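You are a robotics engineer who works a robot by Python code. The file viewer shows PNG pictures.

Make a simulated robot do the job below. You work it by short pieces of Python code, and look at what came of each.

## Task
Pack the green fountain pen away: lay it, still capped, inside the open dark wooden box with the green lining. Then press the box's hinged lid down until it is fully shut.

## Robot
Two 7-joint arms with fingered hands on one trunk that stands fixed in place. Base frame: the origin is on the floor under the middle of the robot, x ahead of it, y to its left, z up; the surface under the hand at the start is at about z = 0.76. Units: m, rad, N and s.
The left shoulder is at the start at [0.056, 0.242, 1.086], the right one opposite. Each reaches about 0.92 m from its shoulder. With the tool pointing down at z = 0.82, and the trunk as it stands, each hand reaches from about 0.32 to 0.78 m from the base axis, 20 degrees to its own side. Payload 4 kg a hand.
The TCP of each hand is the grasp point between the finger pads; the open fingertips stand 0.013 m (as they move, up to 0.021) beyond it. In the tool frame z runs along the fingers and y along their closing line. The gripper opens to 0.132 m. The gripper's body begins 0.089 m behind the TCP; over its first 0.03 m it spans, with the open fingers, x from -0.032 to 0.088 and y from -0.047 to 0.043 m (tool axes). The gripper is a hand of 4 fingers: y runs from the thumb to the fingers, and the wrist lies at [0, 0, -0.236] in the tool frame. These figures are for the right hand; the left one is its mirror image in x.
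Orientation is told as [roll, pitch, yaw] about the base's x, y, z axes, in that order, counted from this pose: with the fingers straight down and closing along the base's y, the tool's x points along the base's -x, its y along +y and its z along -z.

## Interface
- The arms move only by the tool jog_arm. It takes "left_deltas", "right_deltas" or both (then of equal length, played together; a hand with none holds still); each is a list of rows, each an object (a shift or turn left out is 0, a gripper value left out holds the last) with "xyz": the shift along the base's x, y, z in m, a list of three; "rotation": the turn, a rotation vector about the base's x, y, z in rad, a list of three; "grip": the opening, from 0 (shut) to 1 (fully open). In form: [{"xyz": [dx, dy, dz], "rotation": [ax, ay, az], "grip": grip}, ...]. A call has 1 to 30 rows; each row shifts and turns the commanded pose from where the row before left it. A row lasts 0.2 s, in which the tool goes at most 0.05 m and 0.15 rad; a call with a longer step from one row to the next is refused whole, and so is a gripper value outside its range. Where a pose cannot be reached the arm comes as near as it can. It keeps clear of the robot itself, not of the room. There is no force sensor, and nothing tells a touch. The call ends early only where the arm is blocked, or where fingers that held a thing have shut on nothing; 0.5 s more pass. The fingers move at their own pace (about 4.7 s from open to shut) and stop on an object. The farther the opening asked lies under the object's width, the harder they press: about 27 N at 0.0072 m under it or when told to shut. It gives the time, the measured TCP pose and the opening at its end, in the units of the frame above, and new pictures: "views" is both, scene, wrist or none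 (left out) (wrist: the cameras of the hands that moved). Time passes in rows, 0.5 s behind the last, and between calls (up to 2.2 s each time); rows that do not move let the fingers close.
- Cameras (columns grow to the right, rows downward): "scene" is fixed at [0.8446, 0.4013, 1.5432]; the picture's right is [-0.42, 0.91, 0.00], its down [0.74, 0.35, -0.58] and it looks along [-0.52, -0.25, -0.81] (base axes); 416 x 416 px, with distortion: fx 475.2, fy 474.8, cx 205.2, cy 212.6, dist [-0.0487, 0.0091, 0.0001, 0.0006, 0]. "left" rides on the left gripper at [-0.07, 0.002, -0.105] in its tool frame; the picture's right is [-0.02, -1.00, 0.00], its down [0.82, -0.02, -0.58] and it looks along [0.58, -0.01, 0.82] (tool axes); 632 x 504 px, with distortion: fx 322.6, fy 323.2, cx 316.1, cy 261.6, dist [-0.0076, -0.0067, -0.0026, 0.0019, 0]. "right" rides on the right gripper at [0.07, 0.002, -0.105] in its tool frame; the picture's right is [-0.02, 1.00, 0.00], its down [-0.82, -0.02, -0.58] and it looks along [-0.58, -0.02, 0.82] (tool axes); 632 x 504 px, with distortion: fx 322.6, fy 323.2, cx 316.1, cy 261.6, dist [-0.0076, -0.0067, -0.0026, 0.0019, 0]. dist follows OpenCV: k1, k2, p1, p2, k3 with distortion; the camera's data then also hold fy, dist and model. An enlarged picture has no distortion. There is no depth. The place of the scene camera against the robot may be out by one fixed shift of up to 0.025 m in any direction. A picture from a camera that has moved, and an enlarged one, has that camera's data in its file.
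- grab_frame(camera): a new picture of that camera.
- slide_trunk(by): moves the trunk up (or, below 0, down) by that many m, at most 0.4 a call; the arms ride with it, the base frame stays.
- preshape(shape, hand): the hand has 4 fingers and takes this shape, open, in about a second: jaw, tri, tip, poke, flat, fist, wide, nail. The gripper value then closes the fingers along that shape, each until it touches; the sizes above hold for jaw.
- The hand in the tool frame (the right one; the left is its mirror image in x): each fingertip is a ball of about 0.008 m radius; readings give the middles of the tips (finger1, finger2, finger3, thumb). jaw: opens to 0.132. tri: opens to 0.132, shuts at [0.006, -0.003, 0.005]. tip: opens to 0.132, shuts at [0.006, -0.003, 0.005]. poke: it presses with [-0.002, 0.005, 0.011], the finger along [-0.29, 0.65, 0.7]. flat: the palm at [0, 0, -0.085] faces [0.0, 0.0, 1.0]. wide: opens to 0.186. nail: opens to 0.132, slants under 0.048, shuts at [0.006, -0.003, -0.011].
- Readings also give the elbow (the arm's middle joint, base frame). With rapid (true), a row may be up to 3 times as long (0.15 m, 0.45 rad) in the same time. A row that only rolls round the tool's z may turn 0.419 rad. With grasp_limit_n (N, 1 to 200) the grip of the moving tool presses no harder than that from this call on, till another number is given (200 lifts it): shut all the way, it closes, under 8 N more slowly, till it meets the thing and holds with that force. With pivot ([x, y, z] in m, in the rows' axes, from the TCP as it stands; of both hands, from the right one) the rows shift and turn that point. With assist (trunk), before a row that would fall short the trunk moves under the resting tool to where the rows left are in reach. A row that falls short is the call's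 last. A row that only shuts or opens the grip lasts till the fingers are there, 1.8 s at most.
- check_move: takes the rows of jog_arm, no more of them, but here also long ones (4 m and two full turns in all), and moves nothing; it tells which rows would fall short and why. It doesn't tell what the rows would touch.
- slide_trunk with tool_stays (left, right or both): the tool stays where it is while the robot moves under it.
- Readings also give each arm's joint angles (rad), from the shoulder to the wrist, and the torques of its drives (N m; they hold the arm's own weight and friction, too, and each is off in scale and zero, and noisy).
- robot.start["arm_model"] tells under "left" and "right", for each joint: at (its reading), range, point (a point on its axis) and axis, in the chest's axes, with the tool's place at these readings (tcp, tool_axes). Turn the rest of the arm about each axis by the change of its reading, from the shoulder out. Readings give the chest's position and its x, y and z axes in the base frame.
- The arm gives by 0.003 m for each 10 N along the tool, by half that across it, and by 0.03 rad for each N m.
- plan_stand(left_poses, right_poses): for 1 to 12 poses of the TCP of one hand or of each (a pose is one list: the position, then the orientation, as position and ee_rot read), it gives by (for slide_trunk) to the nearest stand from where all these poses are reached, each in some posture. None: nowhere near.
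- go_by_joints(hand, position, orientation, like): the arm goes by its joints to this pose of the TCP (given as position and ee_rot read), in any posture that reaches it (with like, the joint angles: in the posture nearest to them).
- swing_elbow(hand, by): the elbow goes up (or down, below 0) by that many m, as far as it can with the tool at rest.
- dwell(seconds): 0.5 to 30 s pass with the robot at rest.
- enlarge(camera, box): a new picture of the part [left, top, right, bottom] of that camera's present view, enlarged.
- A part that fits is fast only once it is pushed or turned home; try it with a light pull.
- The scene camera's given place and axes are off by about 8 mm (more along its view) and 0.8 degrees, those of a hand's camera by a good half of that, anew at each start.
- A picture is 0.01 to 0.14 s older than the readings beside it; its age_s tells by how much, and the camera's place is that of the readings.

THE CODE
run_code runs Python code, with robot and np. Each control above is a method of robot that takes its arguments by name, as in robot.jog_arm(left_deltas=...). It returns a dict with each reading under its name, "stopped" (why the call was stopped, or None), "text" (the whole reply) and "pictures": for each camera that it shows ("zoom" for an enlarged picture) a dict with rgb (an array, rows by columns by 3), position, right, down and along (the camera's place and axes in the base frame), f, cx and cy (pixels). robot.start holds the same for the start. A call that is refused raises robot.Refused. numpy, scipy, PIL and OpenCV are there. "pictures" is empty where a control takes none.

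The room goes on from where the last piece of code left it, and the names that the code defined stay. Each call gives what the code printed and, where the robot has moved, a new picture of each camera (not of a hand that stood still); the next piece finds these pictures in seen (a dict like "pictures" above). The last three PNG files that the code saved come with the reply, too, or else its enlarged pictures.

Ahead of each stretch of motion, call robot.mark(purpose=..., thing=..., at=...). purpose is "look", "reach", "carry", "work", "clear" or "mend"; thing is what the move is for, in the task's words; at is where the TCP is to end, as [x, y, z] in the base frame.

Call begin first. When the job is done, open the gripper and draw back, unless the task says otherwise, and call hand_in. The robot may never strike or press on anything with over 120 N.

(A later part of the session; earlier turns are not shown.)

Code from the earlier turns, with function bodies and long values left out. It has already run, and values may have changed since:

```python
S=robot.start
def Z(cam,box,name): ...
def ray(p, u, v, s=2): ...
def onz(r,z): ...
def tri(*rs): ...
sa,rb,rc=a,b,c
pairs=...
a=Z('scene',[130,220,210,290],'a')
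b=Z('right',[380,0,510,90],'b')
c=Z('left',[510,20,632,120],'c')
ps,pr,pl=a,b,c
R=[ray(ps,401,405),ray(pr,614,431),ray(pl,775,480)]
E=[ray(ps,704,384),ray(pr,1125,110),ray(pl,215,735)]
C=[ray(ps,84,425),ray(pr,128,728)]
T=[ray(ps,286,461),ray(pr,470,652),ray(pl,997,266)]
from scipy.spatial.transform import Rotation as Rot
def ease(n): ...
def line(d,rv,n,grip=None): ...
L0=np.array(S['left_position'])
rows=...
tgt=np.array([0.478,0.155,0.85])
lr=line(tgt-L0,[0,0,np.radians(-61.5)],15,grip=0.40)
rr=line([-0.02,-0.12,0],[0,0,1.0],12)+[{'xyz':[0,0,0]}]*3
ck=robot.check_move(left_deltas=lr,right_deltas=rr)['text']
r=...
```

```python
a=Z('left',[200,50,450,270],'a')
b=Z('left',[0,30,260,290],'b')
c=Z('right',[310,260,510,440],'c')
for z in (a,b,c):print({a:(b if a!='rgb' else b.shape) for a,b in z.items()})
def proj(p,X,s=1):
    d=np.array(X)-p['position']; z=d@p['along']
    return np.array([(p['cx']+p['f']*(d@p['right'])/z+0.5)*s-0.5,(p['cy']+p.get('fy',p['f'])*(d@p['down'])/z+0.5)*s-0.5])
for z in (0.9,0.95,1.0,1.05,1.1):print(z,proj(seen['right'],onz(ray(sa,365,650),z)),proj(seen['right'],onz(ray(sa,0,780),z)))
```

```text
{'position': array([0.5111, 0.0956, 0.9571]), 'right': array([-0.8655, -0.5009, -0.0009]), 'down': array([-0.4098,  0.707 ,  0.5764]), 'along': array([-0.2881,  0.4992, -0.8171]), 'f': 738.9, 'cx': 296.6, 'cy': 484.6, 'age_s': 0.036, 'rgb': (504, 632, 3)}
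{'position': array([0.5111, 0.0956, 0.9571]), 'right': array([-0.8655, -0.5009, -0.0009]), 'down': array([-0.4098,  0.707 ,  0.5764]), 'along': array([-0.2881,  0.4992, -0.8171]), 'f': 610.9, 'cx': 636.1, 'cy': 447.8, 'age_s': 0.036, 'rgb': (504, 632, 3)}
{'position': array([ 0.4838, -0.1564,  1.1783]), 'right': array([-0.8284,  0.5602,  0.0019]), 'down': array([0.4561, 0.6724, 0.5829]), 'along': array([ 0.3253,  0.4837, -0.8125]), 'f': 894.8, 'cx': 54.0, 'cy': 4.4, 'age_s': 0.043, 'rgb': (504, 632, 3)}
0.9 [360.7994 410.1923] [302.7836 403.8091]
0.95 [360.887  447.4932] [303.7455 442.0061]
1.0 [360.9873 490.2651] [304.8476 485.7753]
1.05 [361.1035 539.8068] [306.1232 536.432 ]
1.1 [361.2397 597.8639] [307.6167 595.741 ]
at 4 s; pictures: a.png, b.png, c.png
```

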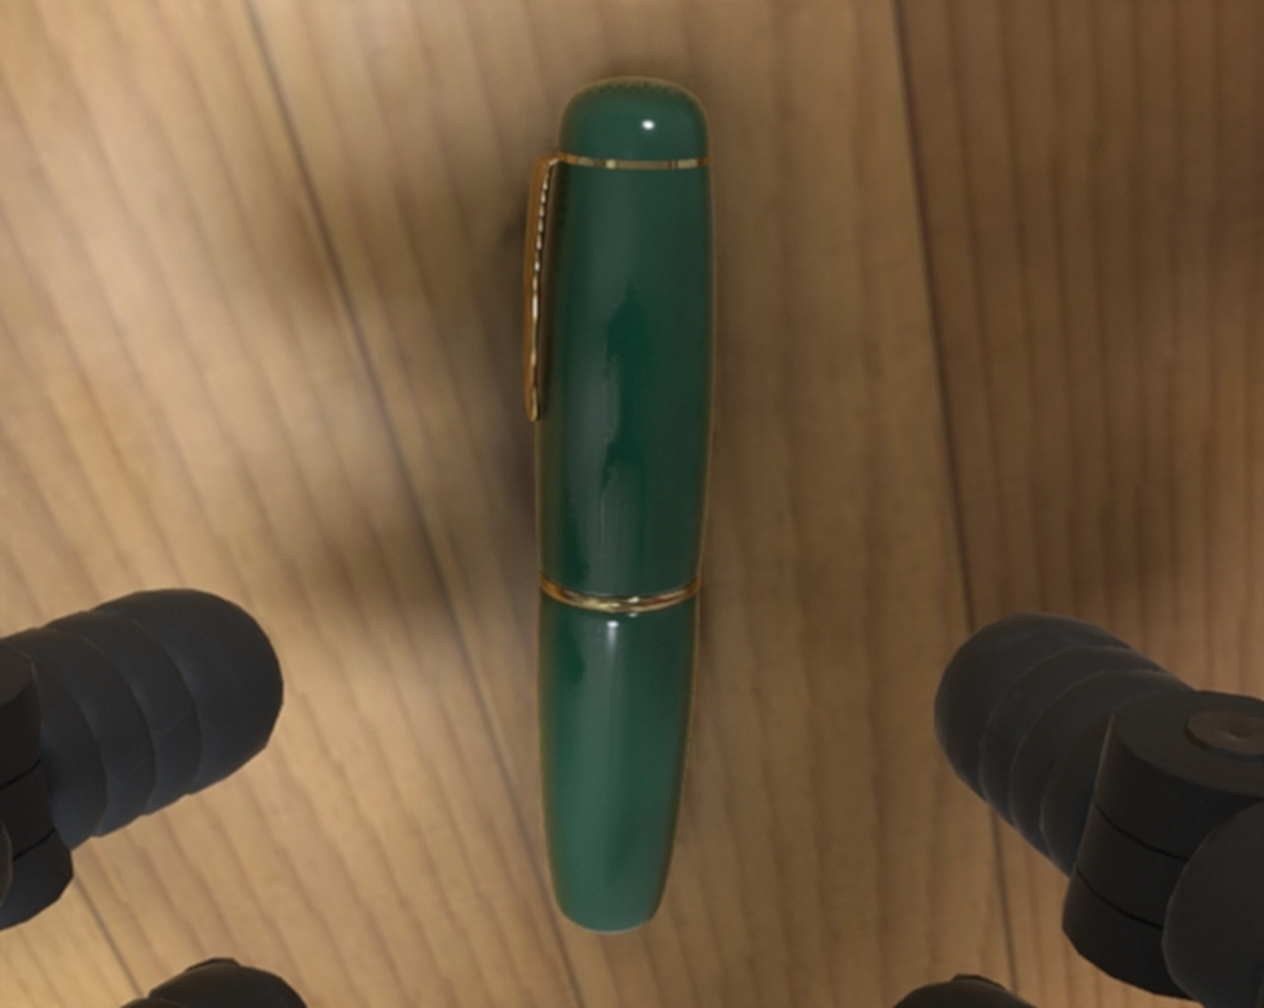

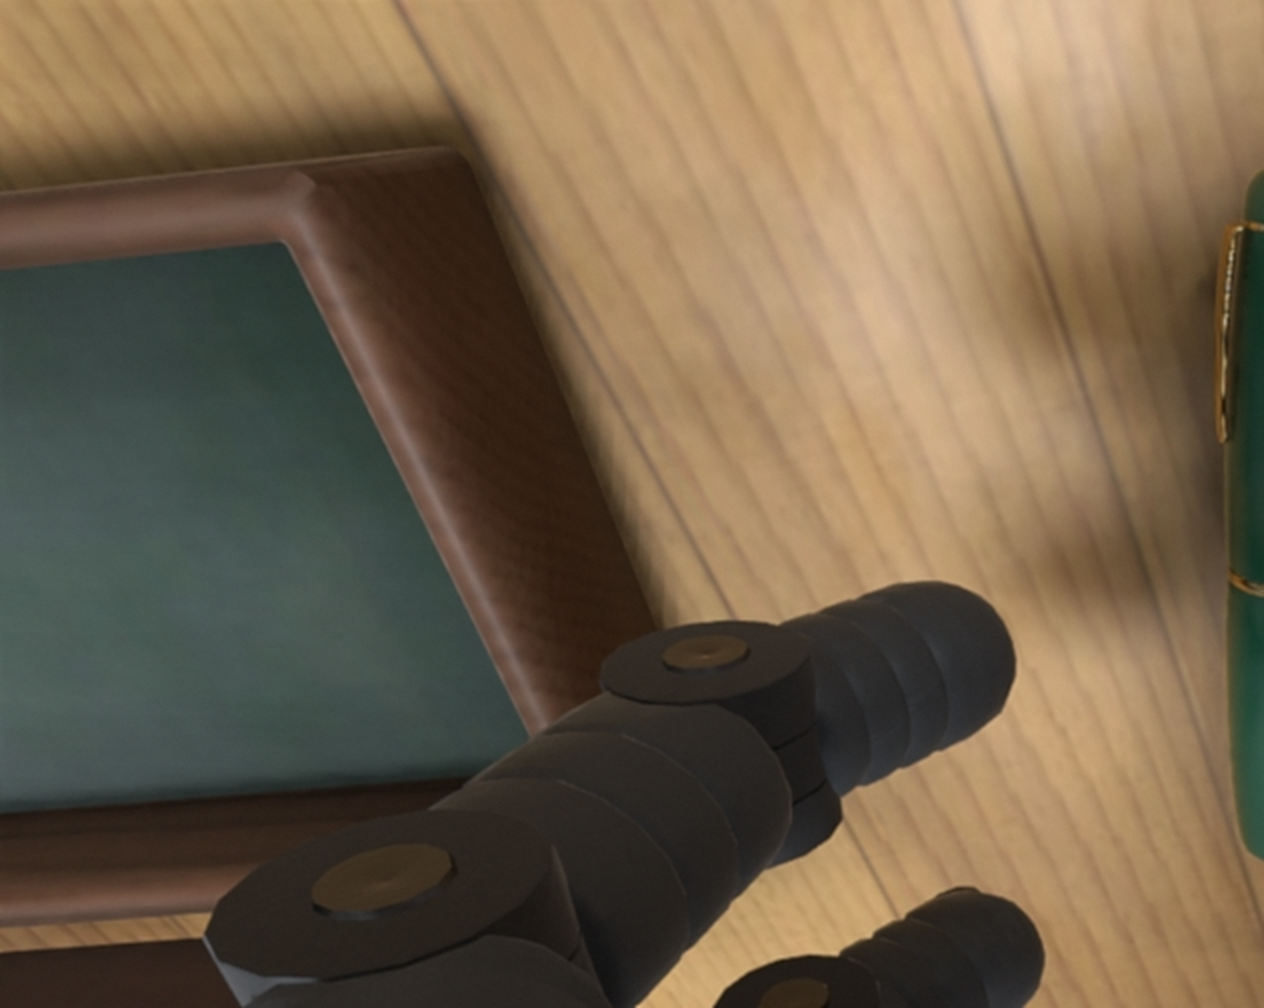

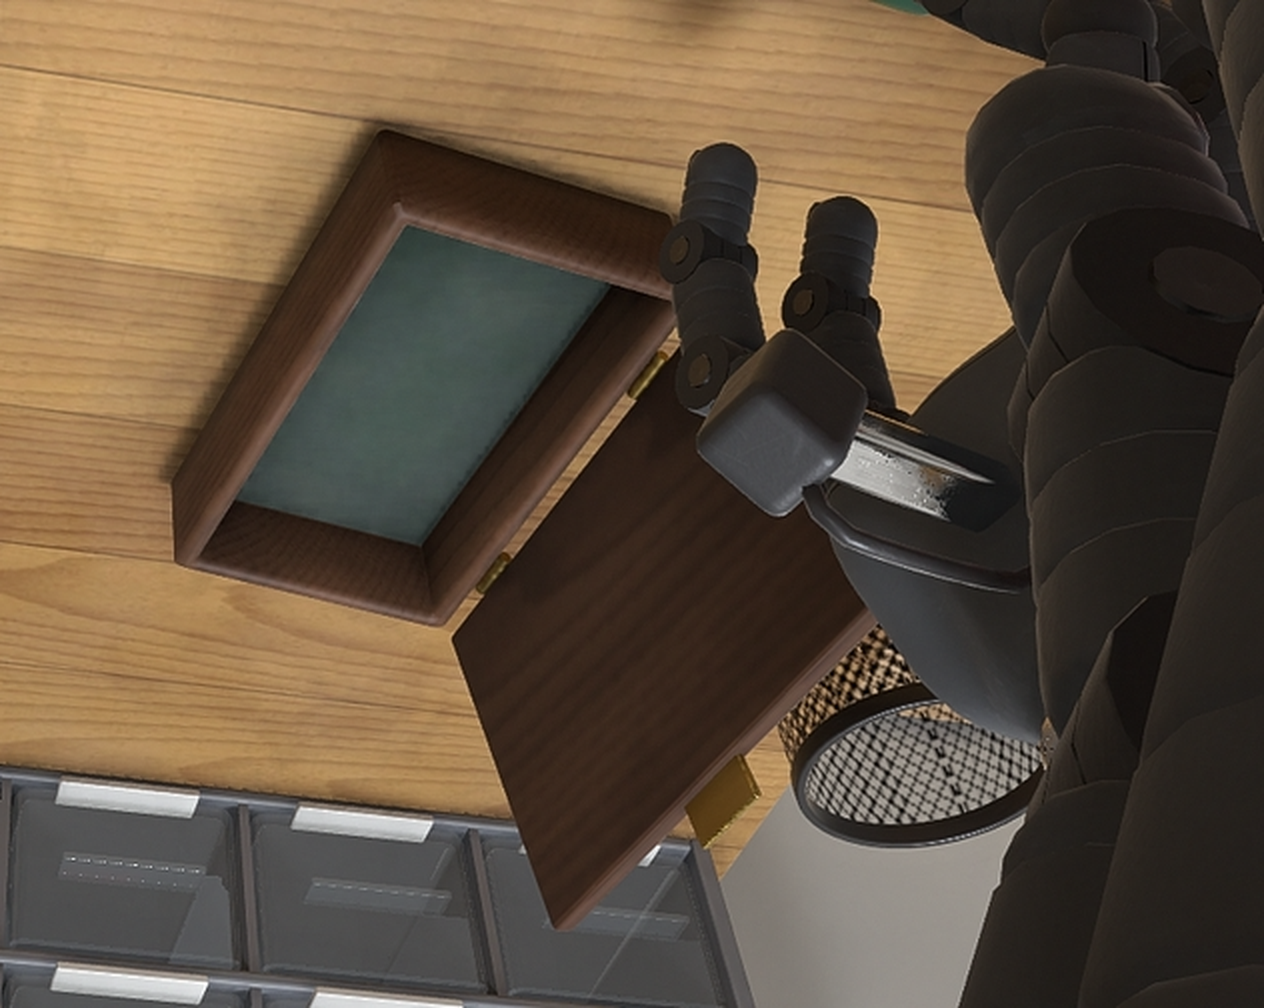

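```python
l2a,l2b,r2c=a,b,c
from scipy.optimize import least_squares
R0=np.diag([-1.,1,-1])
def Rtool(e): return Rot.from_euler('xyz',e).as_matrix()@R0
def tips(r,h='left'): return np.array(r[h+'_position'])+np.array(r[h+'_fingertips'])@Rtool(r[h+'_ee_rot']).T
r1=r
obs=[] # cam, pic, name, u, v
def O(cam,p,name,u,v,w=1):obs.append((cam,p,name,u,v,w))
for k,(p,q) in pairs.items(): O('s',sa,k,*p);O('r',rb,k,*q)
O('s',sa,'lid far inner',670,652);O('r',rc,'lid far inner',1207,172);O('r',r2c,'lid far inner',555,926)
O('s',sa,'lid far outer',691,648);O('r',rc,'lid far outer',1236,162)
O('s',ps,'ring',401,405);O('r',pr,'ring',614,431);O('l',pl,'ring',775,480);O('l',l2a,'ring',620,582)
O('s',ps,'ring2',123,422);O('r',pr,'ring2',189,703);O('l',l2a,'ring2',634,159)
O('s',ps,'clip',286,461);O('r',pr,'clip',470,652);O('l',pl,'clip',997,266);O('l',l2a,'clip',533,420)
O('s',ps,'end',704,384,.5);O('r',pr,'end',1125,110,.5);O('l',pl,'end',225,730,.3);O('l',l2a,'end',607,915,.3)
O('l',l2b,'near front inner',284,240);O('r',r2c,'near front inner',407,224)
O('l',l2b,'near front outer top',310,177);O('r',r2c,'near front outer top',398,203)
O('l',l2b,'near front bottom',462,148);O('r',r2c,'near front bottom',381,127);O('r',rb,'near front bottom',83,390)
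O('r',r2c,'hinge1 near',664,355);O('r',r2c,'hinge1 far',633,396);O('r',r2c,'hinge2 near',507,556);O('r',r2c,'hinge2 far',481,591);O('s',sa,'hinge2 far',570,672)
O('r',r2c,'far front inner',199,558);O('r',rb,'far front inner',424,920)
O('r',r2c,'far hinge inner',431,606);O('s',sa,'far hinge inner',563,757)
O('r',r2c,'far hinge floor',422,547)
known={}
t=tips(r1); known['t0']=t[0];known['t1']=t[1];known['t3']=t[3]
O('l',l2a,'t0',195,678,.5);O('l',l2a,'t3',1027,705,.5);O('l',l2b,'t1',985,952,.5);O('r',r2c,'t0',721,178,.5);O('r',r2c,'t1',841,231,.5)
def adj(p,x):
    M=np.array([p['right'],p['down'],p['along']]).T
    M2=M@Rot.from_rotvec(x[3:]).as_matrix()
    q={k:v for k,v in p.items()};q['position']=p['position']+M@x[:3];q['right'],q['down'],q['along']=M2.T
    return q
def BA():
    global CAL,P
    names=[n for n in dict.fromkeys(o[2] for o in obs) if n not in known and sum(o[2]==n for o in obs)>1]
    X0=[tri(*[ray(o[1],o[3],o[4]) for o in obs if o[2]==n])[0] for n in names]
    sig=np.array([.015]*3+[.012]*3+([.004]*3+[.007]*3)*2)
    def f(x):
        cal={'s':x[:6],'r':x[6:12],'l':x[12:18]};pts=dict(zip(names,x[18:].reshape(-1,3)));pts.update(known)
        res=list(x[:18]/sig)
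        for cam,p,n,u,v,w in obs:
            if n in pts: res+=list(w*(proj(adj(p,cal[cam]),pts[n],2)-[u,v])/(2*p['f'])/0.002)
        return np.array(res)
    s=least_squares(f,np.r_[np.zeros(18),np.ravel(X0)],loss='soft_l1')
    x=s.x;CAL={'s':x[:6],'r':x[6:12],'l':x[12:18]};P=dict(zip(names,x[18:].reshape(-1,3)))
    print(CAL,np.sqrt(np.mean(s.fun**2)))
    for n in P:print(n,P[n])
BA()
```

```text
{'s': array([ 0.0001,  0.0087,  0.013 , -0.005 ,  0.0021,  0.0034]), 'r': array([ 0.0003, -0.0051, -0.0002,  0.0081, -0.0005,  0.0024]), 'l': array([-0.0019,  0.0009, -0.0002, -0.0016,  0.0039, -0.002 ])} 0.33218874339823534
near front outer top [0.6019 0.1654 0.7934]
near hinge outer top [0.5455 0.2461 0.7942]
near front inner [0.6033 0.1736 0.7944]
near hinge inner [0.5526 0.2432 0.796 ]
hinge1 near [0.5641 0.2617 0.796 ]
hinge1 far [0.5794 0.2718 0.7968]
hinge2 near [0.6466 0.3207 0.7952]
lid top near inner [0.5327 0.262  0.8956]
lid top near outer [0.5292 0.2667 0.8946]
clasp near base [0.5885 0.3052 0.896 ]
lid far inner [0.6715 0.3609 0.8938]
lid far outer [0.6685 0.3654 0.8944]
ring [0.4743 0.1553 0.7727]
ring2 [0.4977 0.113  0.7724]
clip [0.4938 0.143  0.7733]
end [0.4485 0.2023 0.7708]
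near front bottom [0.6024 0.165  0.7599]
hinge2 far [0.662  0.3311 0.7961]
far front inner [0.7313 0.265  0.7937]
far hinge inner [0.6829 0.3379 0.7892]
at 4 s; pictures: none, as the robot has not moved
```

```python
cur=np.array(r['left_position'])
tgt=np.array([0.4735,0.1570,0.7768])
robot.mark(purpose='reach',thing='green fountain pen',at=tgt.tolist())
r=robot.jog_arm(left_deltas=line(tgt-cur,[0,0,0.004],6,grip=0.30),views='both');print(r['text'])
a=Z('left',[160,60,480,400],'a')
b=Z('right',[390,200,510,300],'b')
```

```text
time: 5.6
left_position: [0.4732, 0.1561, 0.7788]
left_ee_rot: [0.002, -0.001, -1.072]
left_gripper_width: 0.0387
left_shape: jaw
left_fingertips: [[-0.0177, 0.0278, 0.0051], [0.0178, 0.0279, 0.0048], [0.0179, -0.0276, 0.0052], [-0.0179, -0.0276, 0.0057]]
left_joint angles: [1.679, 0.717, -1.733, 1.962, -1.669, 1.41, -1.388]
left_joint torques: [16.14, 0.14, 7.0, 0.87, -0.05, -0.04, 0.04]
left_elbow: [0.3409, 0.4529, 1.0728]
right_position: [0.5234, -0.098, 1.0742]
right_ee_rot: [0.005, -0.005, 1.002]
right_gripper_width: 0.1321
right_shape: jaw
right_fingertips: [[0.0177, 0.074, 0.0052], [-0.0176, 0.0742, 0.0052], [-0.0191, -0.0736, 0.0054], [0.0176, -0.0736, 0.0055]]
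right_joint angles: [2.171, 0.452, -1.58, 1.517, -1.161, 1.773, 1.677]
right_joint torques: [20.88, -0.35, 8.84, -2.2, -0.03, 0.01, -0.01]
right_elbow: [0.3519, -0.3692, 1.2333]
left joints allow a turn about the tool's z of: [1.571, -4.363]
trunk travel left (down, up): [-0.314, 0.441]
chest position: [0.0371, 0.0003, 1.0863]
chest axes: [[0.9899, 0.0002, -0.1417], [-0.0002, 1.0, -0.0001], [0.1417, 0.0001, 0.9899]]
at 6 s; pictures: scene, left, a.png, b.png
```

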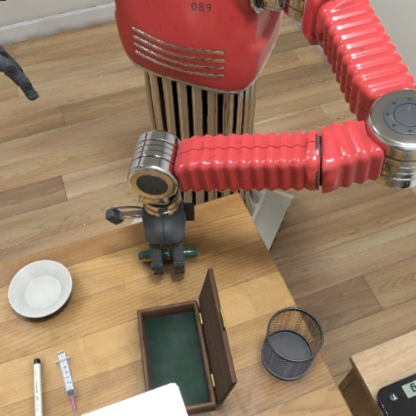

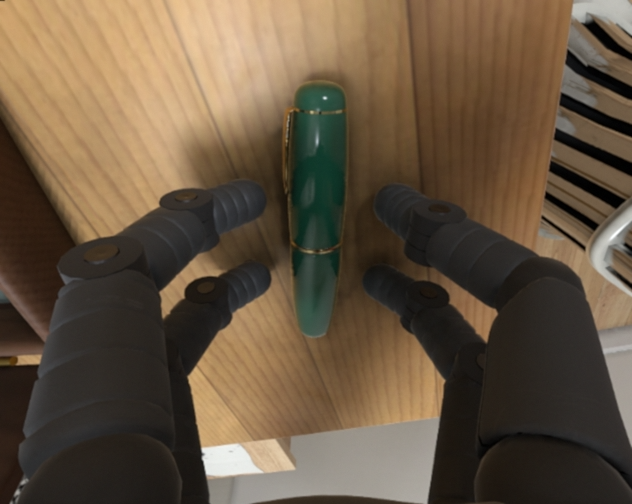

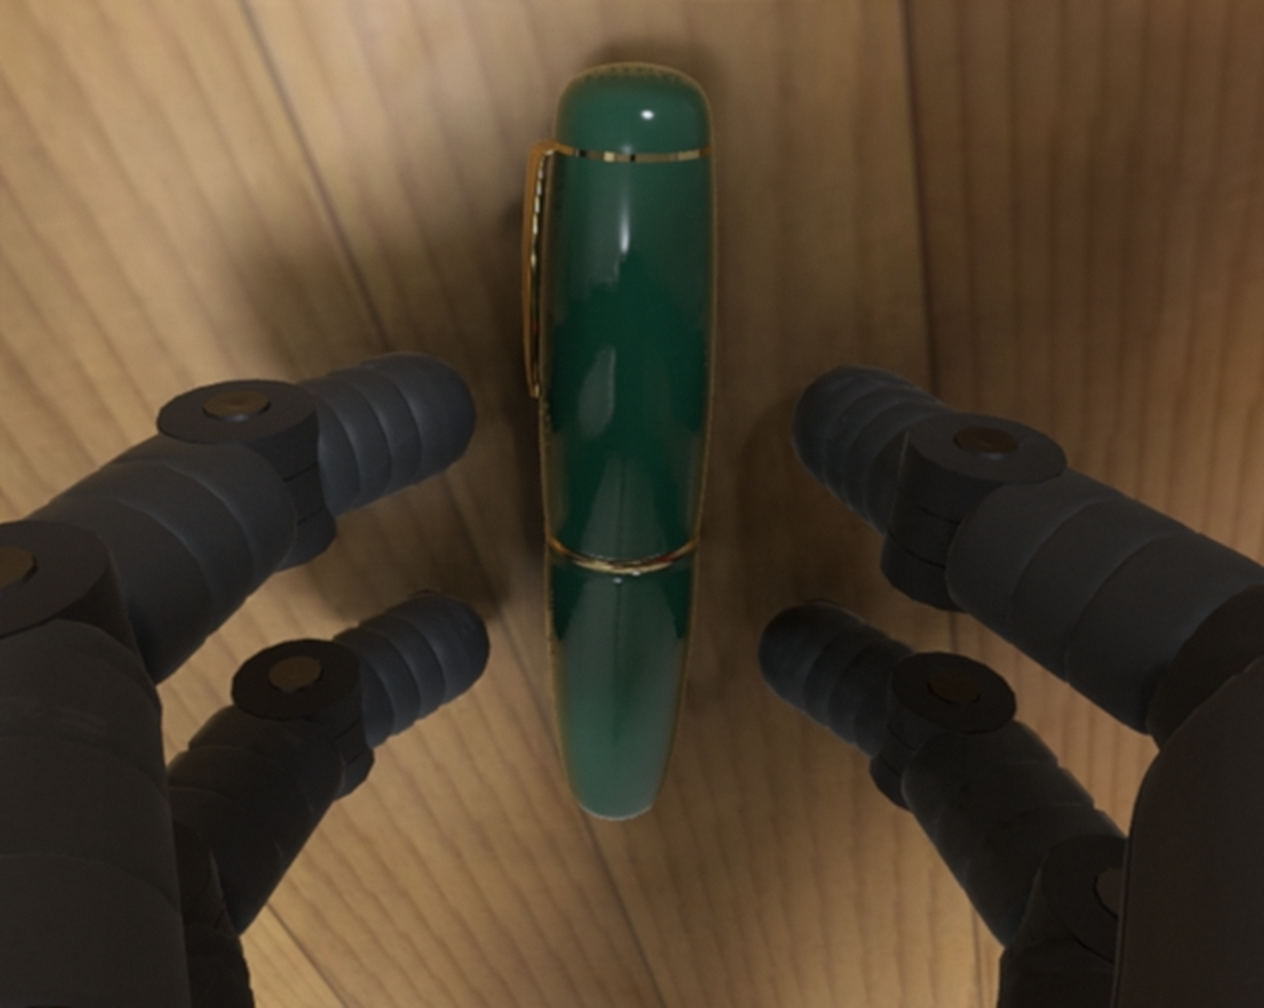

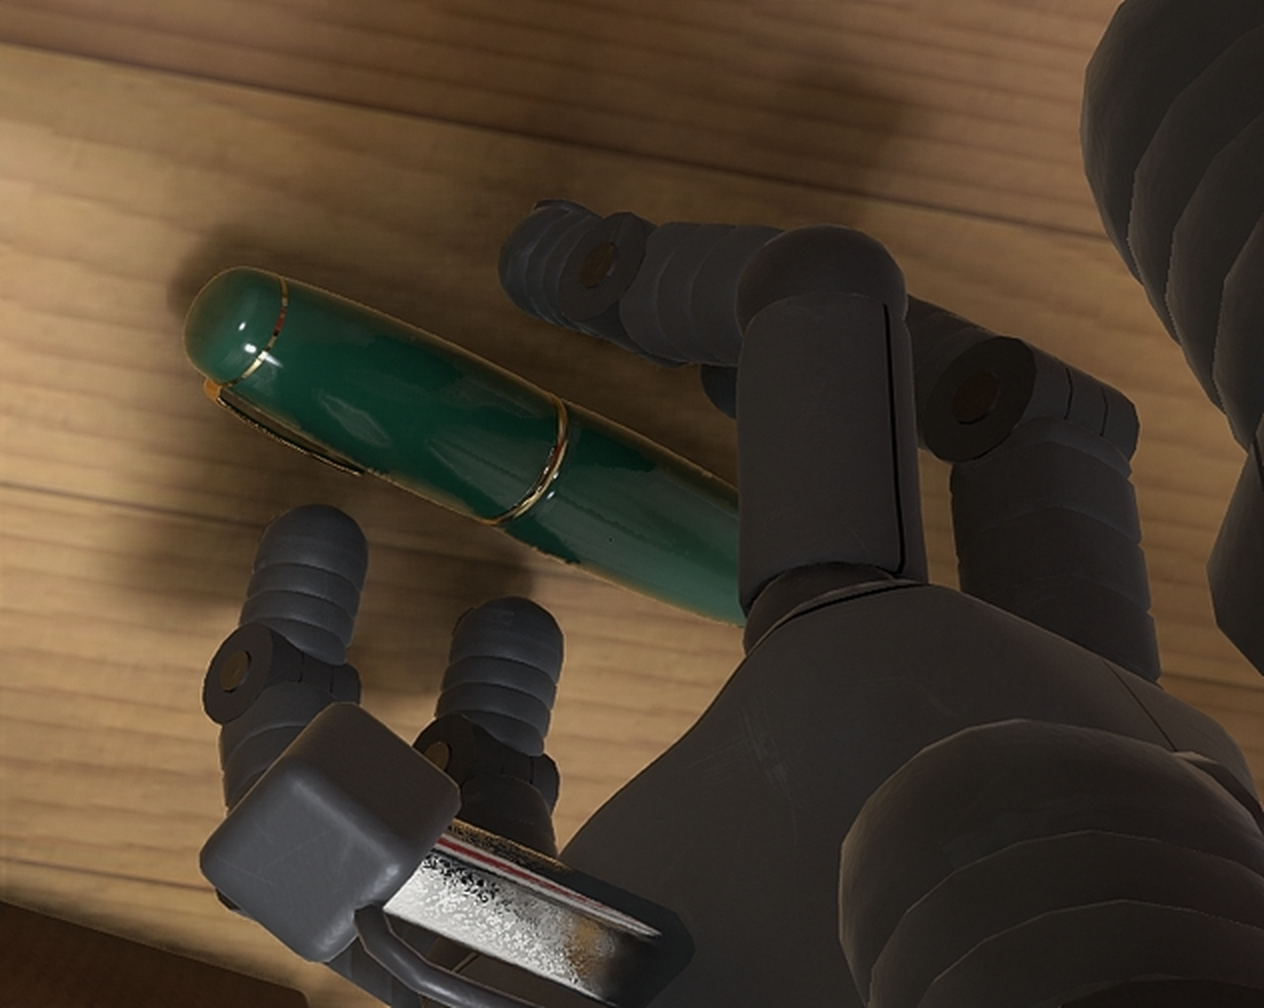

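```python
l3,r3=a,b; r2=r
t=tips(r2)
for i in range(4):known['u%d'%i]=t[i]
O('l',l3,'ring',623,540);O('l',l3,'ring2',633,148);O('l',l3,'clip',536,397);O('l',l3,'end',613,803,.3)
O('r',r3,'ring',525,459);O('r',r3,'ring2',249,332);O('r',r3,'clip',363,473)
O('l',l3,'u0',410,415,.5);O('l',l3,'u1',438,643,.5);O('l',l3,'u2',811,655,.5);O('l',l3,'u3',857,427,.5)
O('r',r3,'u0',313,559,.5);O('r',r3,'u1',508,652,.5);O('r',r3,'u3',555,259,.5)
BA();print(t)
A=lambda cam,p,u,v:ray(adj(p,CAL[cam]),u,v)
print('dia',np.linalg.norm(onz(A('l',l3,547,537),P['ring'][2])-onz(A('l',l3,699,541),P['ring'][2])))
Rt=Rtool(r2['left_ee_rot']);T=np.array(r2['left_position'])
x,e=tri(A('l',l3,236,405),A('r',r3,234,671));print('f1 distal joint',(x-T)@Rt,e)
x,e=tri(A('l',l3,986,440),A('r',r3,599,264));print('thumb distal joint',(x-T)@Rt,e)
def onx(rr,xx):
    o,d=rr;o=(o-T)@Rt;d=d@Rt;return o+d*(xx-o[0])/d[0]
print('f1 mid joint',onx(ray(adj(seen['left'],CAL['l']),101,255,1),-0.030),onx(ray(adj(seen['left'],CAL['l']),58,265,1),-0.029))
print('f3 mid joint',onx(A('r',r3,975,398),0.006))
```

```text
{'s': array([ 0.0006,  0.0107,  0.0095, -0.003 ,  0.003 ,  0.0033]), 'r': array([ 0.0003, -0.0053, -0.0009,  0.0079, -0.0003,  0.0048]), 'l': array([-0.0025, -0.0007, -0.0001, -0.0105,  0.0078, -0.0071])} 0.47825439880391923
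near front outer top [0.6021 0.1666 0.7922]
near hinge outer top [0.5458 0.2475 0.7935]
near front inner [0.6035 0.1748 0.7931]
near hinge inner [0.5529 0.2446 0.7953]
hinge1 near [0.5644 0.2631 0.7954]
hinge1 far [0.5799 0.2733 0.7961]
hinge2 near [0.6475 0.3223 0.7945]
lid top near inner [0.533  0.2634 0.8952]
lid top near outer [0.5294 0.2682 0.8942]
clasp near base [0.5891 0.3068 0.8956]
lid far inner [0.6726 0.3627 0.8935]
lid far outer [0.6696 0.3673 0.8941]
ring [0.474  0.1562 0.7729]
ring2 [0.4978 0.1138 0.7712]
clip [0.4937 0.1439 0.7729]
end [0.4483 0.203  0.7718]
near front bottom [0.603  0.1668 0.7575]
hinge2 far [0.6628 0.3328 0.7953]
far front inner [0.7324 0.2662 0.7928]
far hinge inner [0.6838 0.3396 0.7884]
[[0.5061 0.1539 0.7738]
 [0.4892 0.1851 0.774 ]
 [0.4404 0.1586 0.7735]
 [0.4575 0.1272 0.7731]]
dia 0.020705567690492577
f1 distal joint [-0.0242  0.044  -0.0069] [0.0, 0.0]
thumb distal joint [-0.0258 -0.0363 -0.0134] [0.0002, 0.0002]
f1 mid joint [-0.03    0.0468 -0.0483] [-0.029   0.0545 -0.0508]
f3 mid joint [ 0.006  -0.0525 -0.0483]
at 6 s; pictures: none, as the robot has not moved
```

```python
robot.mark(purpose='reach',thing='green fountain pen',at=list(r['left_position']))
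r=robot.jog_arm(left_deltas=[{'grip':0.0}],grasp_limit_n=10,views='both');print(r['text'])
a=Z('left',[160,60,480,400],'a')
b=Z('right',[390,200,510,300],'b')
```

```text
time: 7.2
left_position: [0.4732, 0.1562, 0.7788]
left_ee_rot: [0.002, -0.001, -1.072]
left_gripper_width: 0.0168
left_shape: jaw
left_fingertips: [[-0.0173, 0.016, 0.0048], [0.0179, 0.0161, 0.0054], [0.0185, -0.0155, 0.0051], [-0.0173, -0.0165, 0.0054]]
left_joint angles: [1.679, 0.717, -1.733, 1.963, -1.669, 1.41, -1.388]
left_joint torques: [16.19, -0.53, 7.31, 0.63, -0.03, -0.04, 0.0]
left_elbow: [0.3409, 0.4529, 1.0728]
right_position: [0.5234, -0.098, 1.0741]
right_ee_rot: [0.005, -0.005, 1.002]
right_gripper_width: 0.1321
right_shape: jaw
right_fingertips: [[0.0177, 0.074, 0.0052], [-0.0176, 0.0742, 0.0052], [-0.0191, -0.0736, 0.0054], [0.0176, -0.0736, 0.0055]]
right_joint angles: [2.171, 0.45, -1.58, 1.517, -1.161, 1.773, 1.677]
right_joint torques: [20.85, -0.14, 9.43, -1.8, -0.05, 0.02, 0.02]
right_elbow: [0.3558, -0.3674, 1.231]
left joints allow a turn about the tool's z of: [1.571, -4.363]
trunk travel left (down, up): [-0.314, 0.441]
chest position: [0.0371, 0.0002, 1.0862]
chest axes: [[0.9899, 0.0001, -0.1417], [-0.0001, 1.0, 0.0], [0.1417, 0.0, 0.9899]]
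at 7 s; pictures: scene, left, a.png, b.png
```

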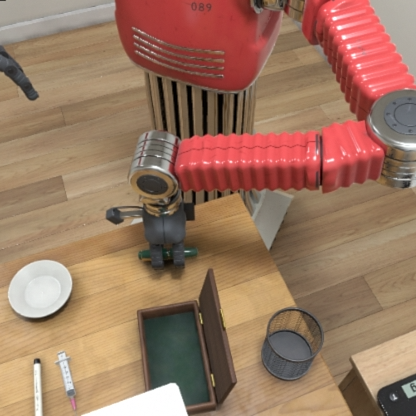

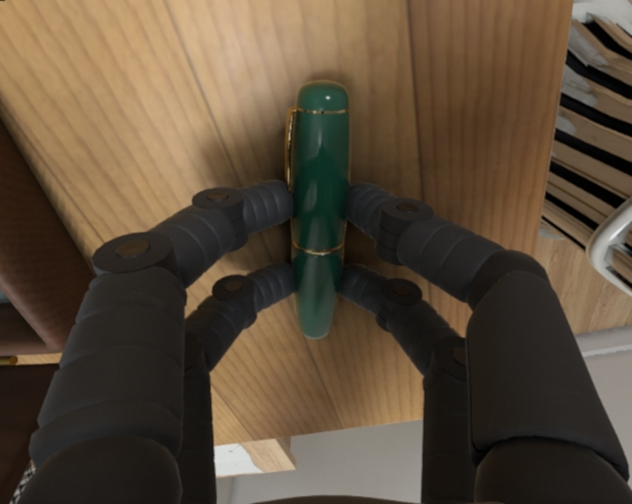

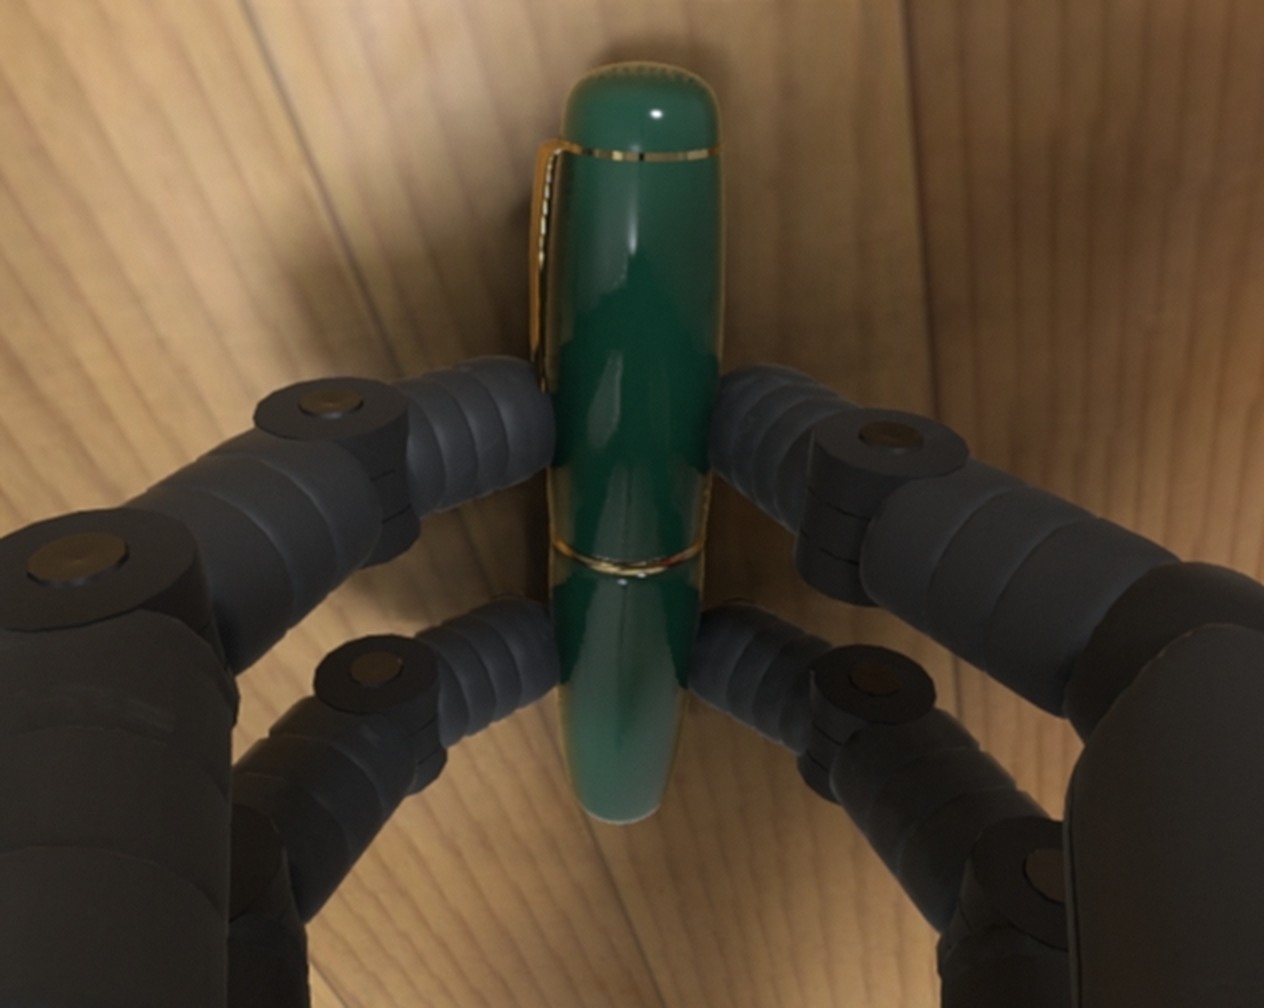

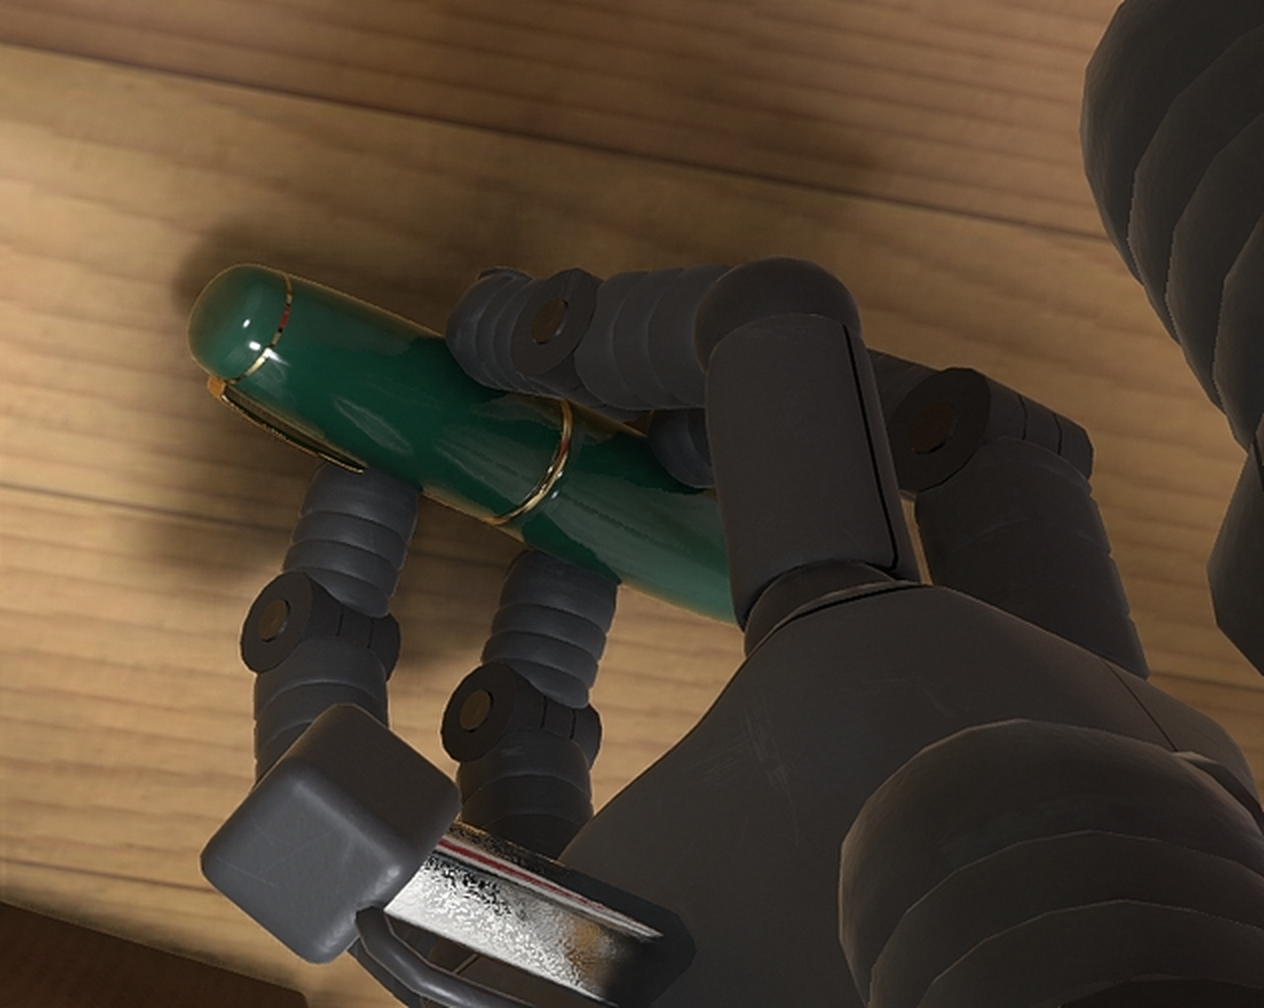

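```python
l4,r4=a,b
Rt=Rtool(r['left_ee_rot']);T=np.array(r['left_position'])
for n,p,q in (('f1',(331,403),(274,620)),('f2',(377,667),(476,711)),('th',(891,436),(549,320)),('ring',(628,541),(529,459)),('ring2',(642,147),(253,329))):
    x,e=tri(A('l',l4,*p),A('r',r4,*q));print(n,(x-T)@Rt,e)
print('f1 outer',onx(A('l',l4,254,413),-0.0245),'th outer',onx(A('l',l4,969,450),-0.0255))
print('f2 outer',onx(A('l',l4,314,680),0.0115),'f3 outer',onx(A('l',l4,935,690),0.0115))
print('f1 mid',onx(A('l',l4,77,558),-0.030),onx(ray(adj(seen['left'],CAL['l']),92,258,1),-0.028))
# box frame
u=P['hinge2 far']-P['hinge1 near']+P['far front inner']-P['near front inner']+P['lid far inner']-P['lid top near inner'];u[2]=0;u/=np.linalg.norm(u)
w=np.array([-u[1],u[0],0]);print('angle',np.degrees(np.arctan2(u[1],u[0])))
Cb=np.mean([P[k] for k in ('near front inner','near hinge inner','far front inner','far hinge inner')],0);Cb[2]=0;print(Cb)
B=lambda X:np.array([(X-Cb)@u,(X-Cb)@w,X[2]])
for k in P:print(k,B(P[k]))
for z in (0.762,0.766,0.77):print(z,B(onz(A('r',r2c,422,547),z)),B(onz(A('r',r2c,233,501),z)),B(onz(A('s',sa,464,269),z)),B(onz(A('l',l2b,0,812),z)),B(onz(A('r',rb,527,217),z)))
```

```text
f1 [-0.0251  0.0334 -0.0074] [0.0, 0.0]
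f2 [ 0.0101  0.0319 -0.0102] [0.0, 0.0]
th [-0.0259 -0.0265 -0.0129] [0.0, 0.0]
ring [ 0.0015 -0.      0.0084] [0.0002, 0.0002]
ring2 [-0.0489  0.0003  0.008 ] [0.0, 0.0]
f1 outer [-0.0245  0.0412 -0.0092] th outer [-0.0255 -0.0343 -0.0148]
f2 outer [ 0.0115  0.0398 -0.0113] f3 outer [ 0.0115 -0.0404 -0.0102]
f1 mid [-0.03    0.0418 -0.0455] [-0.028   0.0503 -0.0466]
angle 35.35303604837462
[0.6432 0.2563 0.    ]
near front outer top [-0.0853 -0.0494  0.7922]
near hinge outer top [-0.0845  0.0491  0.7935]
near front inner [-0.0795 -0.0435  0.7931]
near hinge inner [-0.0804  0.0427  0.7953]
hinge1 near [-0.0603  0.0511  0.7954]
hinge1 far [-0.0418  0.0505  0.7961]
hinge2 near [0.0417 0.0513 0.7945]
lid top near inner [-0.0858  0.0696  0.8952]
lid top near outer [-0.0859  0.0755  0.8942]
clasp near base [-0.0148  0.0724  0.8956]
lid far inner [0.0856 0.0697 0.8935]
lid far outer [0.0858 0.0752 0.8941]
ring [-0.1959  0.0162  0.7729]
ring2 [-0.201  -0.0321  0.7712]
clip [-0.187  -0.0052  0.7729]
end [-0.1898  0.0693  0.7718]
near front bottom [-0.0846 -0.0497  0.7575]
hinge2 far [0.0603 0.051  0.7953]
far front inner [ 0.0786 -0.0436  0.7928]
far hinge inner [0.0813 0.0444 0.7884]
0.762 [0.0829 0.0456 0.762 ] [ 0.083 -0.028  0.762] [-0.0806  0.0436  0.762 ] [0.0486 0.0455 0.762 ] [-0.062   0.0444  0.762 ]
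0.766 [0.0785 0.0428 0.766 ] [ 0.0786 -0.0301  0.766 ] [-0.0789  0.0434  0.766 ] [0.0436 0.0434 0.766 ] [-0.0641  0.0431  0.766 ]
0.77 [0.0741 0.04   0.77  ] [ 0.0742 -0.0322  0.77  ] [-0.0771  0.0431  0.77  ] [0.0385 0.0413 0.77  ] [-0.0662  0.0418  0.77  ]
at 7 s; pictures: none, as the robot has not moved
```

```python
W=lambda b:Cb+b[0]*u+b[1]*w+np.array([0,0,b[2]])
def sm(t):t=np.clip(t,0,1);return 0.5-0.5*np.cos(np.pi*t)
def rows_from(Ps,Rs,grip=None):
    out=[]
    for i in range(1,len(Ps)):
        d={'xyz':(Ps[i]-Ps[i-1]).tolist(),'rotation':Rot.from_matrix(Rs[i]@Rs[i-1].T).as_rotvec().tolist()}
        if grip is not None and grip[i] is not None:d['grip']=float(grip[i])
        out.append(d)
    print('max step',max(np.linalg.norm(d['xyz']) for d in out),max(np.linalg.norm(d['rotation']) for d in out))
    return out
b0=B(T);yawB=np.arctan2(u[1],u[0]);y0=r['left_ee_rot'][2]
N=20;Ps=[];Rs=[]
prof=np.r_[0,0,0.3,0.7,np.ones(11),0.7,0.3,0,0,0,0];prof=np.cumsum(prof)/prof.sum()
for i in range(N+1):
    s=sm((i-2)/(N-2))
    z=b0[2]+(0.84-b0[2])*sm(i/6)-0.015*sm((i-14)/6)
    ww=b0[1]*(1-s)-0.018*np.sin(np.pi*s)
    Ps.append(W([b0[0]+(-0.004-b0[0])*s,ww,z]));Rs.append(Rtool([0,0,y0+(yawB-y0)*prof[i]]))
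rows=rows_from(Ps,Rs)
ck=robot.check_move(left_deltas=rows)['text'];print(ck)
if ck.startswith('every row'):
    robot.mark(purpose='carry',thing='green fountain pen',at=W([-0.004,0,0.785]).tolist())
    r=robot.jog_arm(left_deltas=rows,views='both');print(r['text'])
    a=Z('left',[0,0,632,504],'a')
    b=Z('right',[310,260,470,400],'b')
```

```text
max step 0.016849890624222947 0.12992514458618346
every row is in reach
left fingertips at the last pose, as now bent (base frame): [[0.646, 0.278, 0.819], [0.616, 0.257, 0.819], [0.635, 0.231, 0.819], [0.664, 0.252, 0.819]]
time: 11.6
left_position: [0.6402, 0.2544, 0.8236]
left_ee_rot: [0.001, -0.002, 0.621]
left_gripper_width: 0.0168
left_shape: jaw
left_fingertips: [[-0.0173, 0.016, 0.0048], [0.0179, 0.0161, 0.0054], [0.0185, -0.0155, 0.0051], [-0.0173, -0.0165, 0.0054]]
left_joint angles: [1.738, 0.627, -1.688, 1.276, -1.522, 1.478, -0.307]
left_joint torques: [19.76, -0.1, 7.06, -0.32, -0.14, -0.06, 0.03]
left_elbow: [0.3617, 0.4274, 1.089]
right_position: [0.522, -0.0965, 1.0741]
right_ee_rot: [0.005, -0.005, 1.002]
right_gripper_width: 0.1321
right_shape: jaw
right_fingertips: [[0.0177, 0.074, 0.0052], [-0.0176, 0.0742, 0.0052], [-0.0191, -0.0736, 0.0054], [0.0176, -0.0736, 0.0055]]
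right_joint angles: [2.171, 0.452, -1.578, 1.517, -1.161, 1.775, 1.676]
right_joint torques: [20.98, -0.08, 9.0, -2.2, 0.06, 0.02, -0.01]
right_elbow: [0.3535, -0.3689, 1.2314]
left joints allow a turn about the tool's z of: [2.618, -3.316]
trunk travel left (down, up): [-0.314, 0.441]
chest position: [0.0372, 0.0003, 1.0863]
chest axes: [[0.9899, 0.0, -0.1418], [0.0, 1.0, -0.0001], [0.1418, 0.0001, 0.9899]]
at 12 s; pictures: scene, left, a.png, b.png
```

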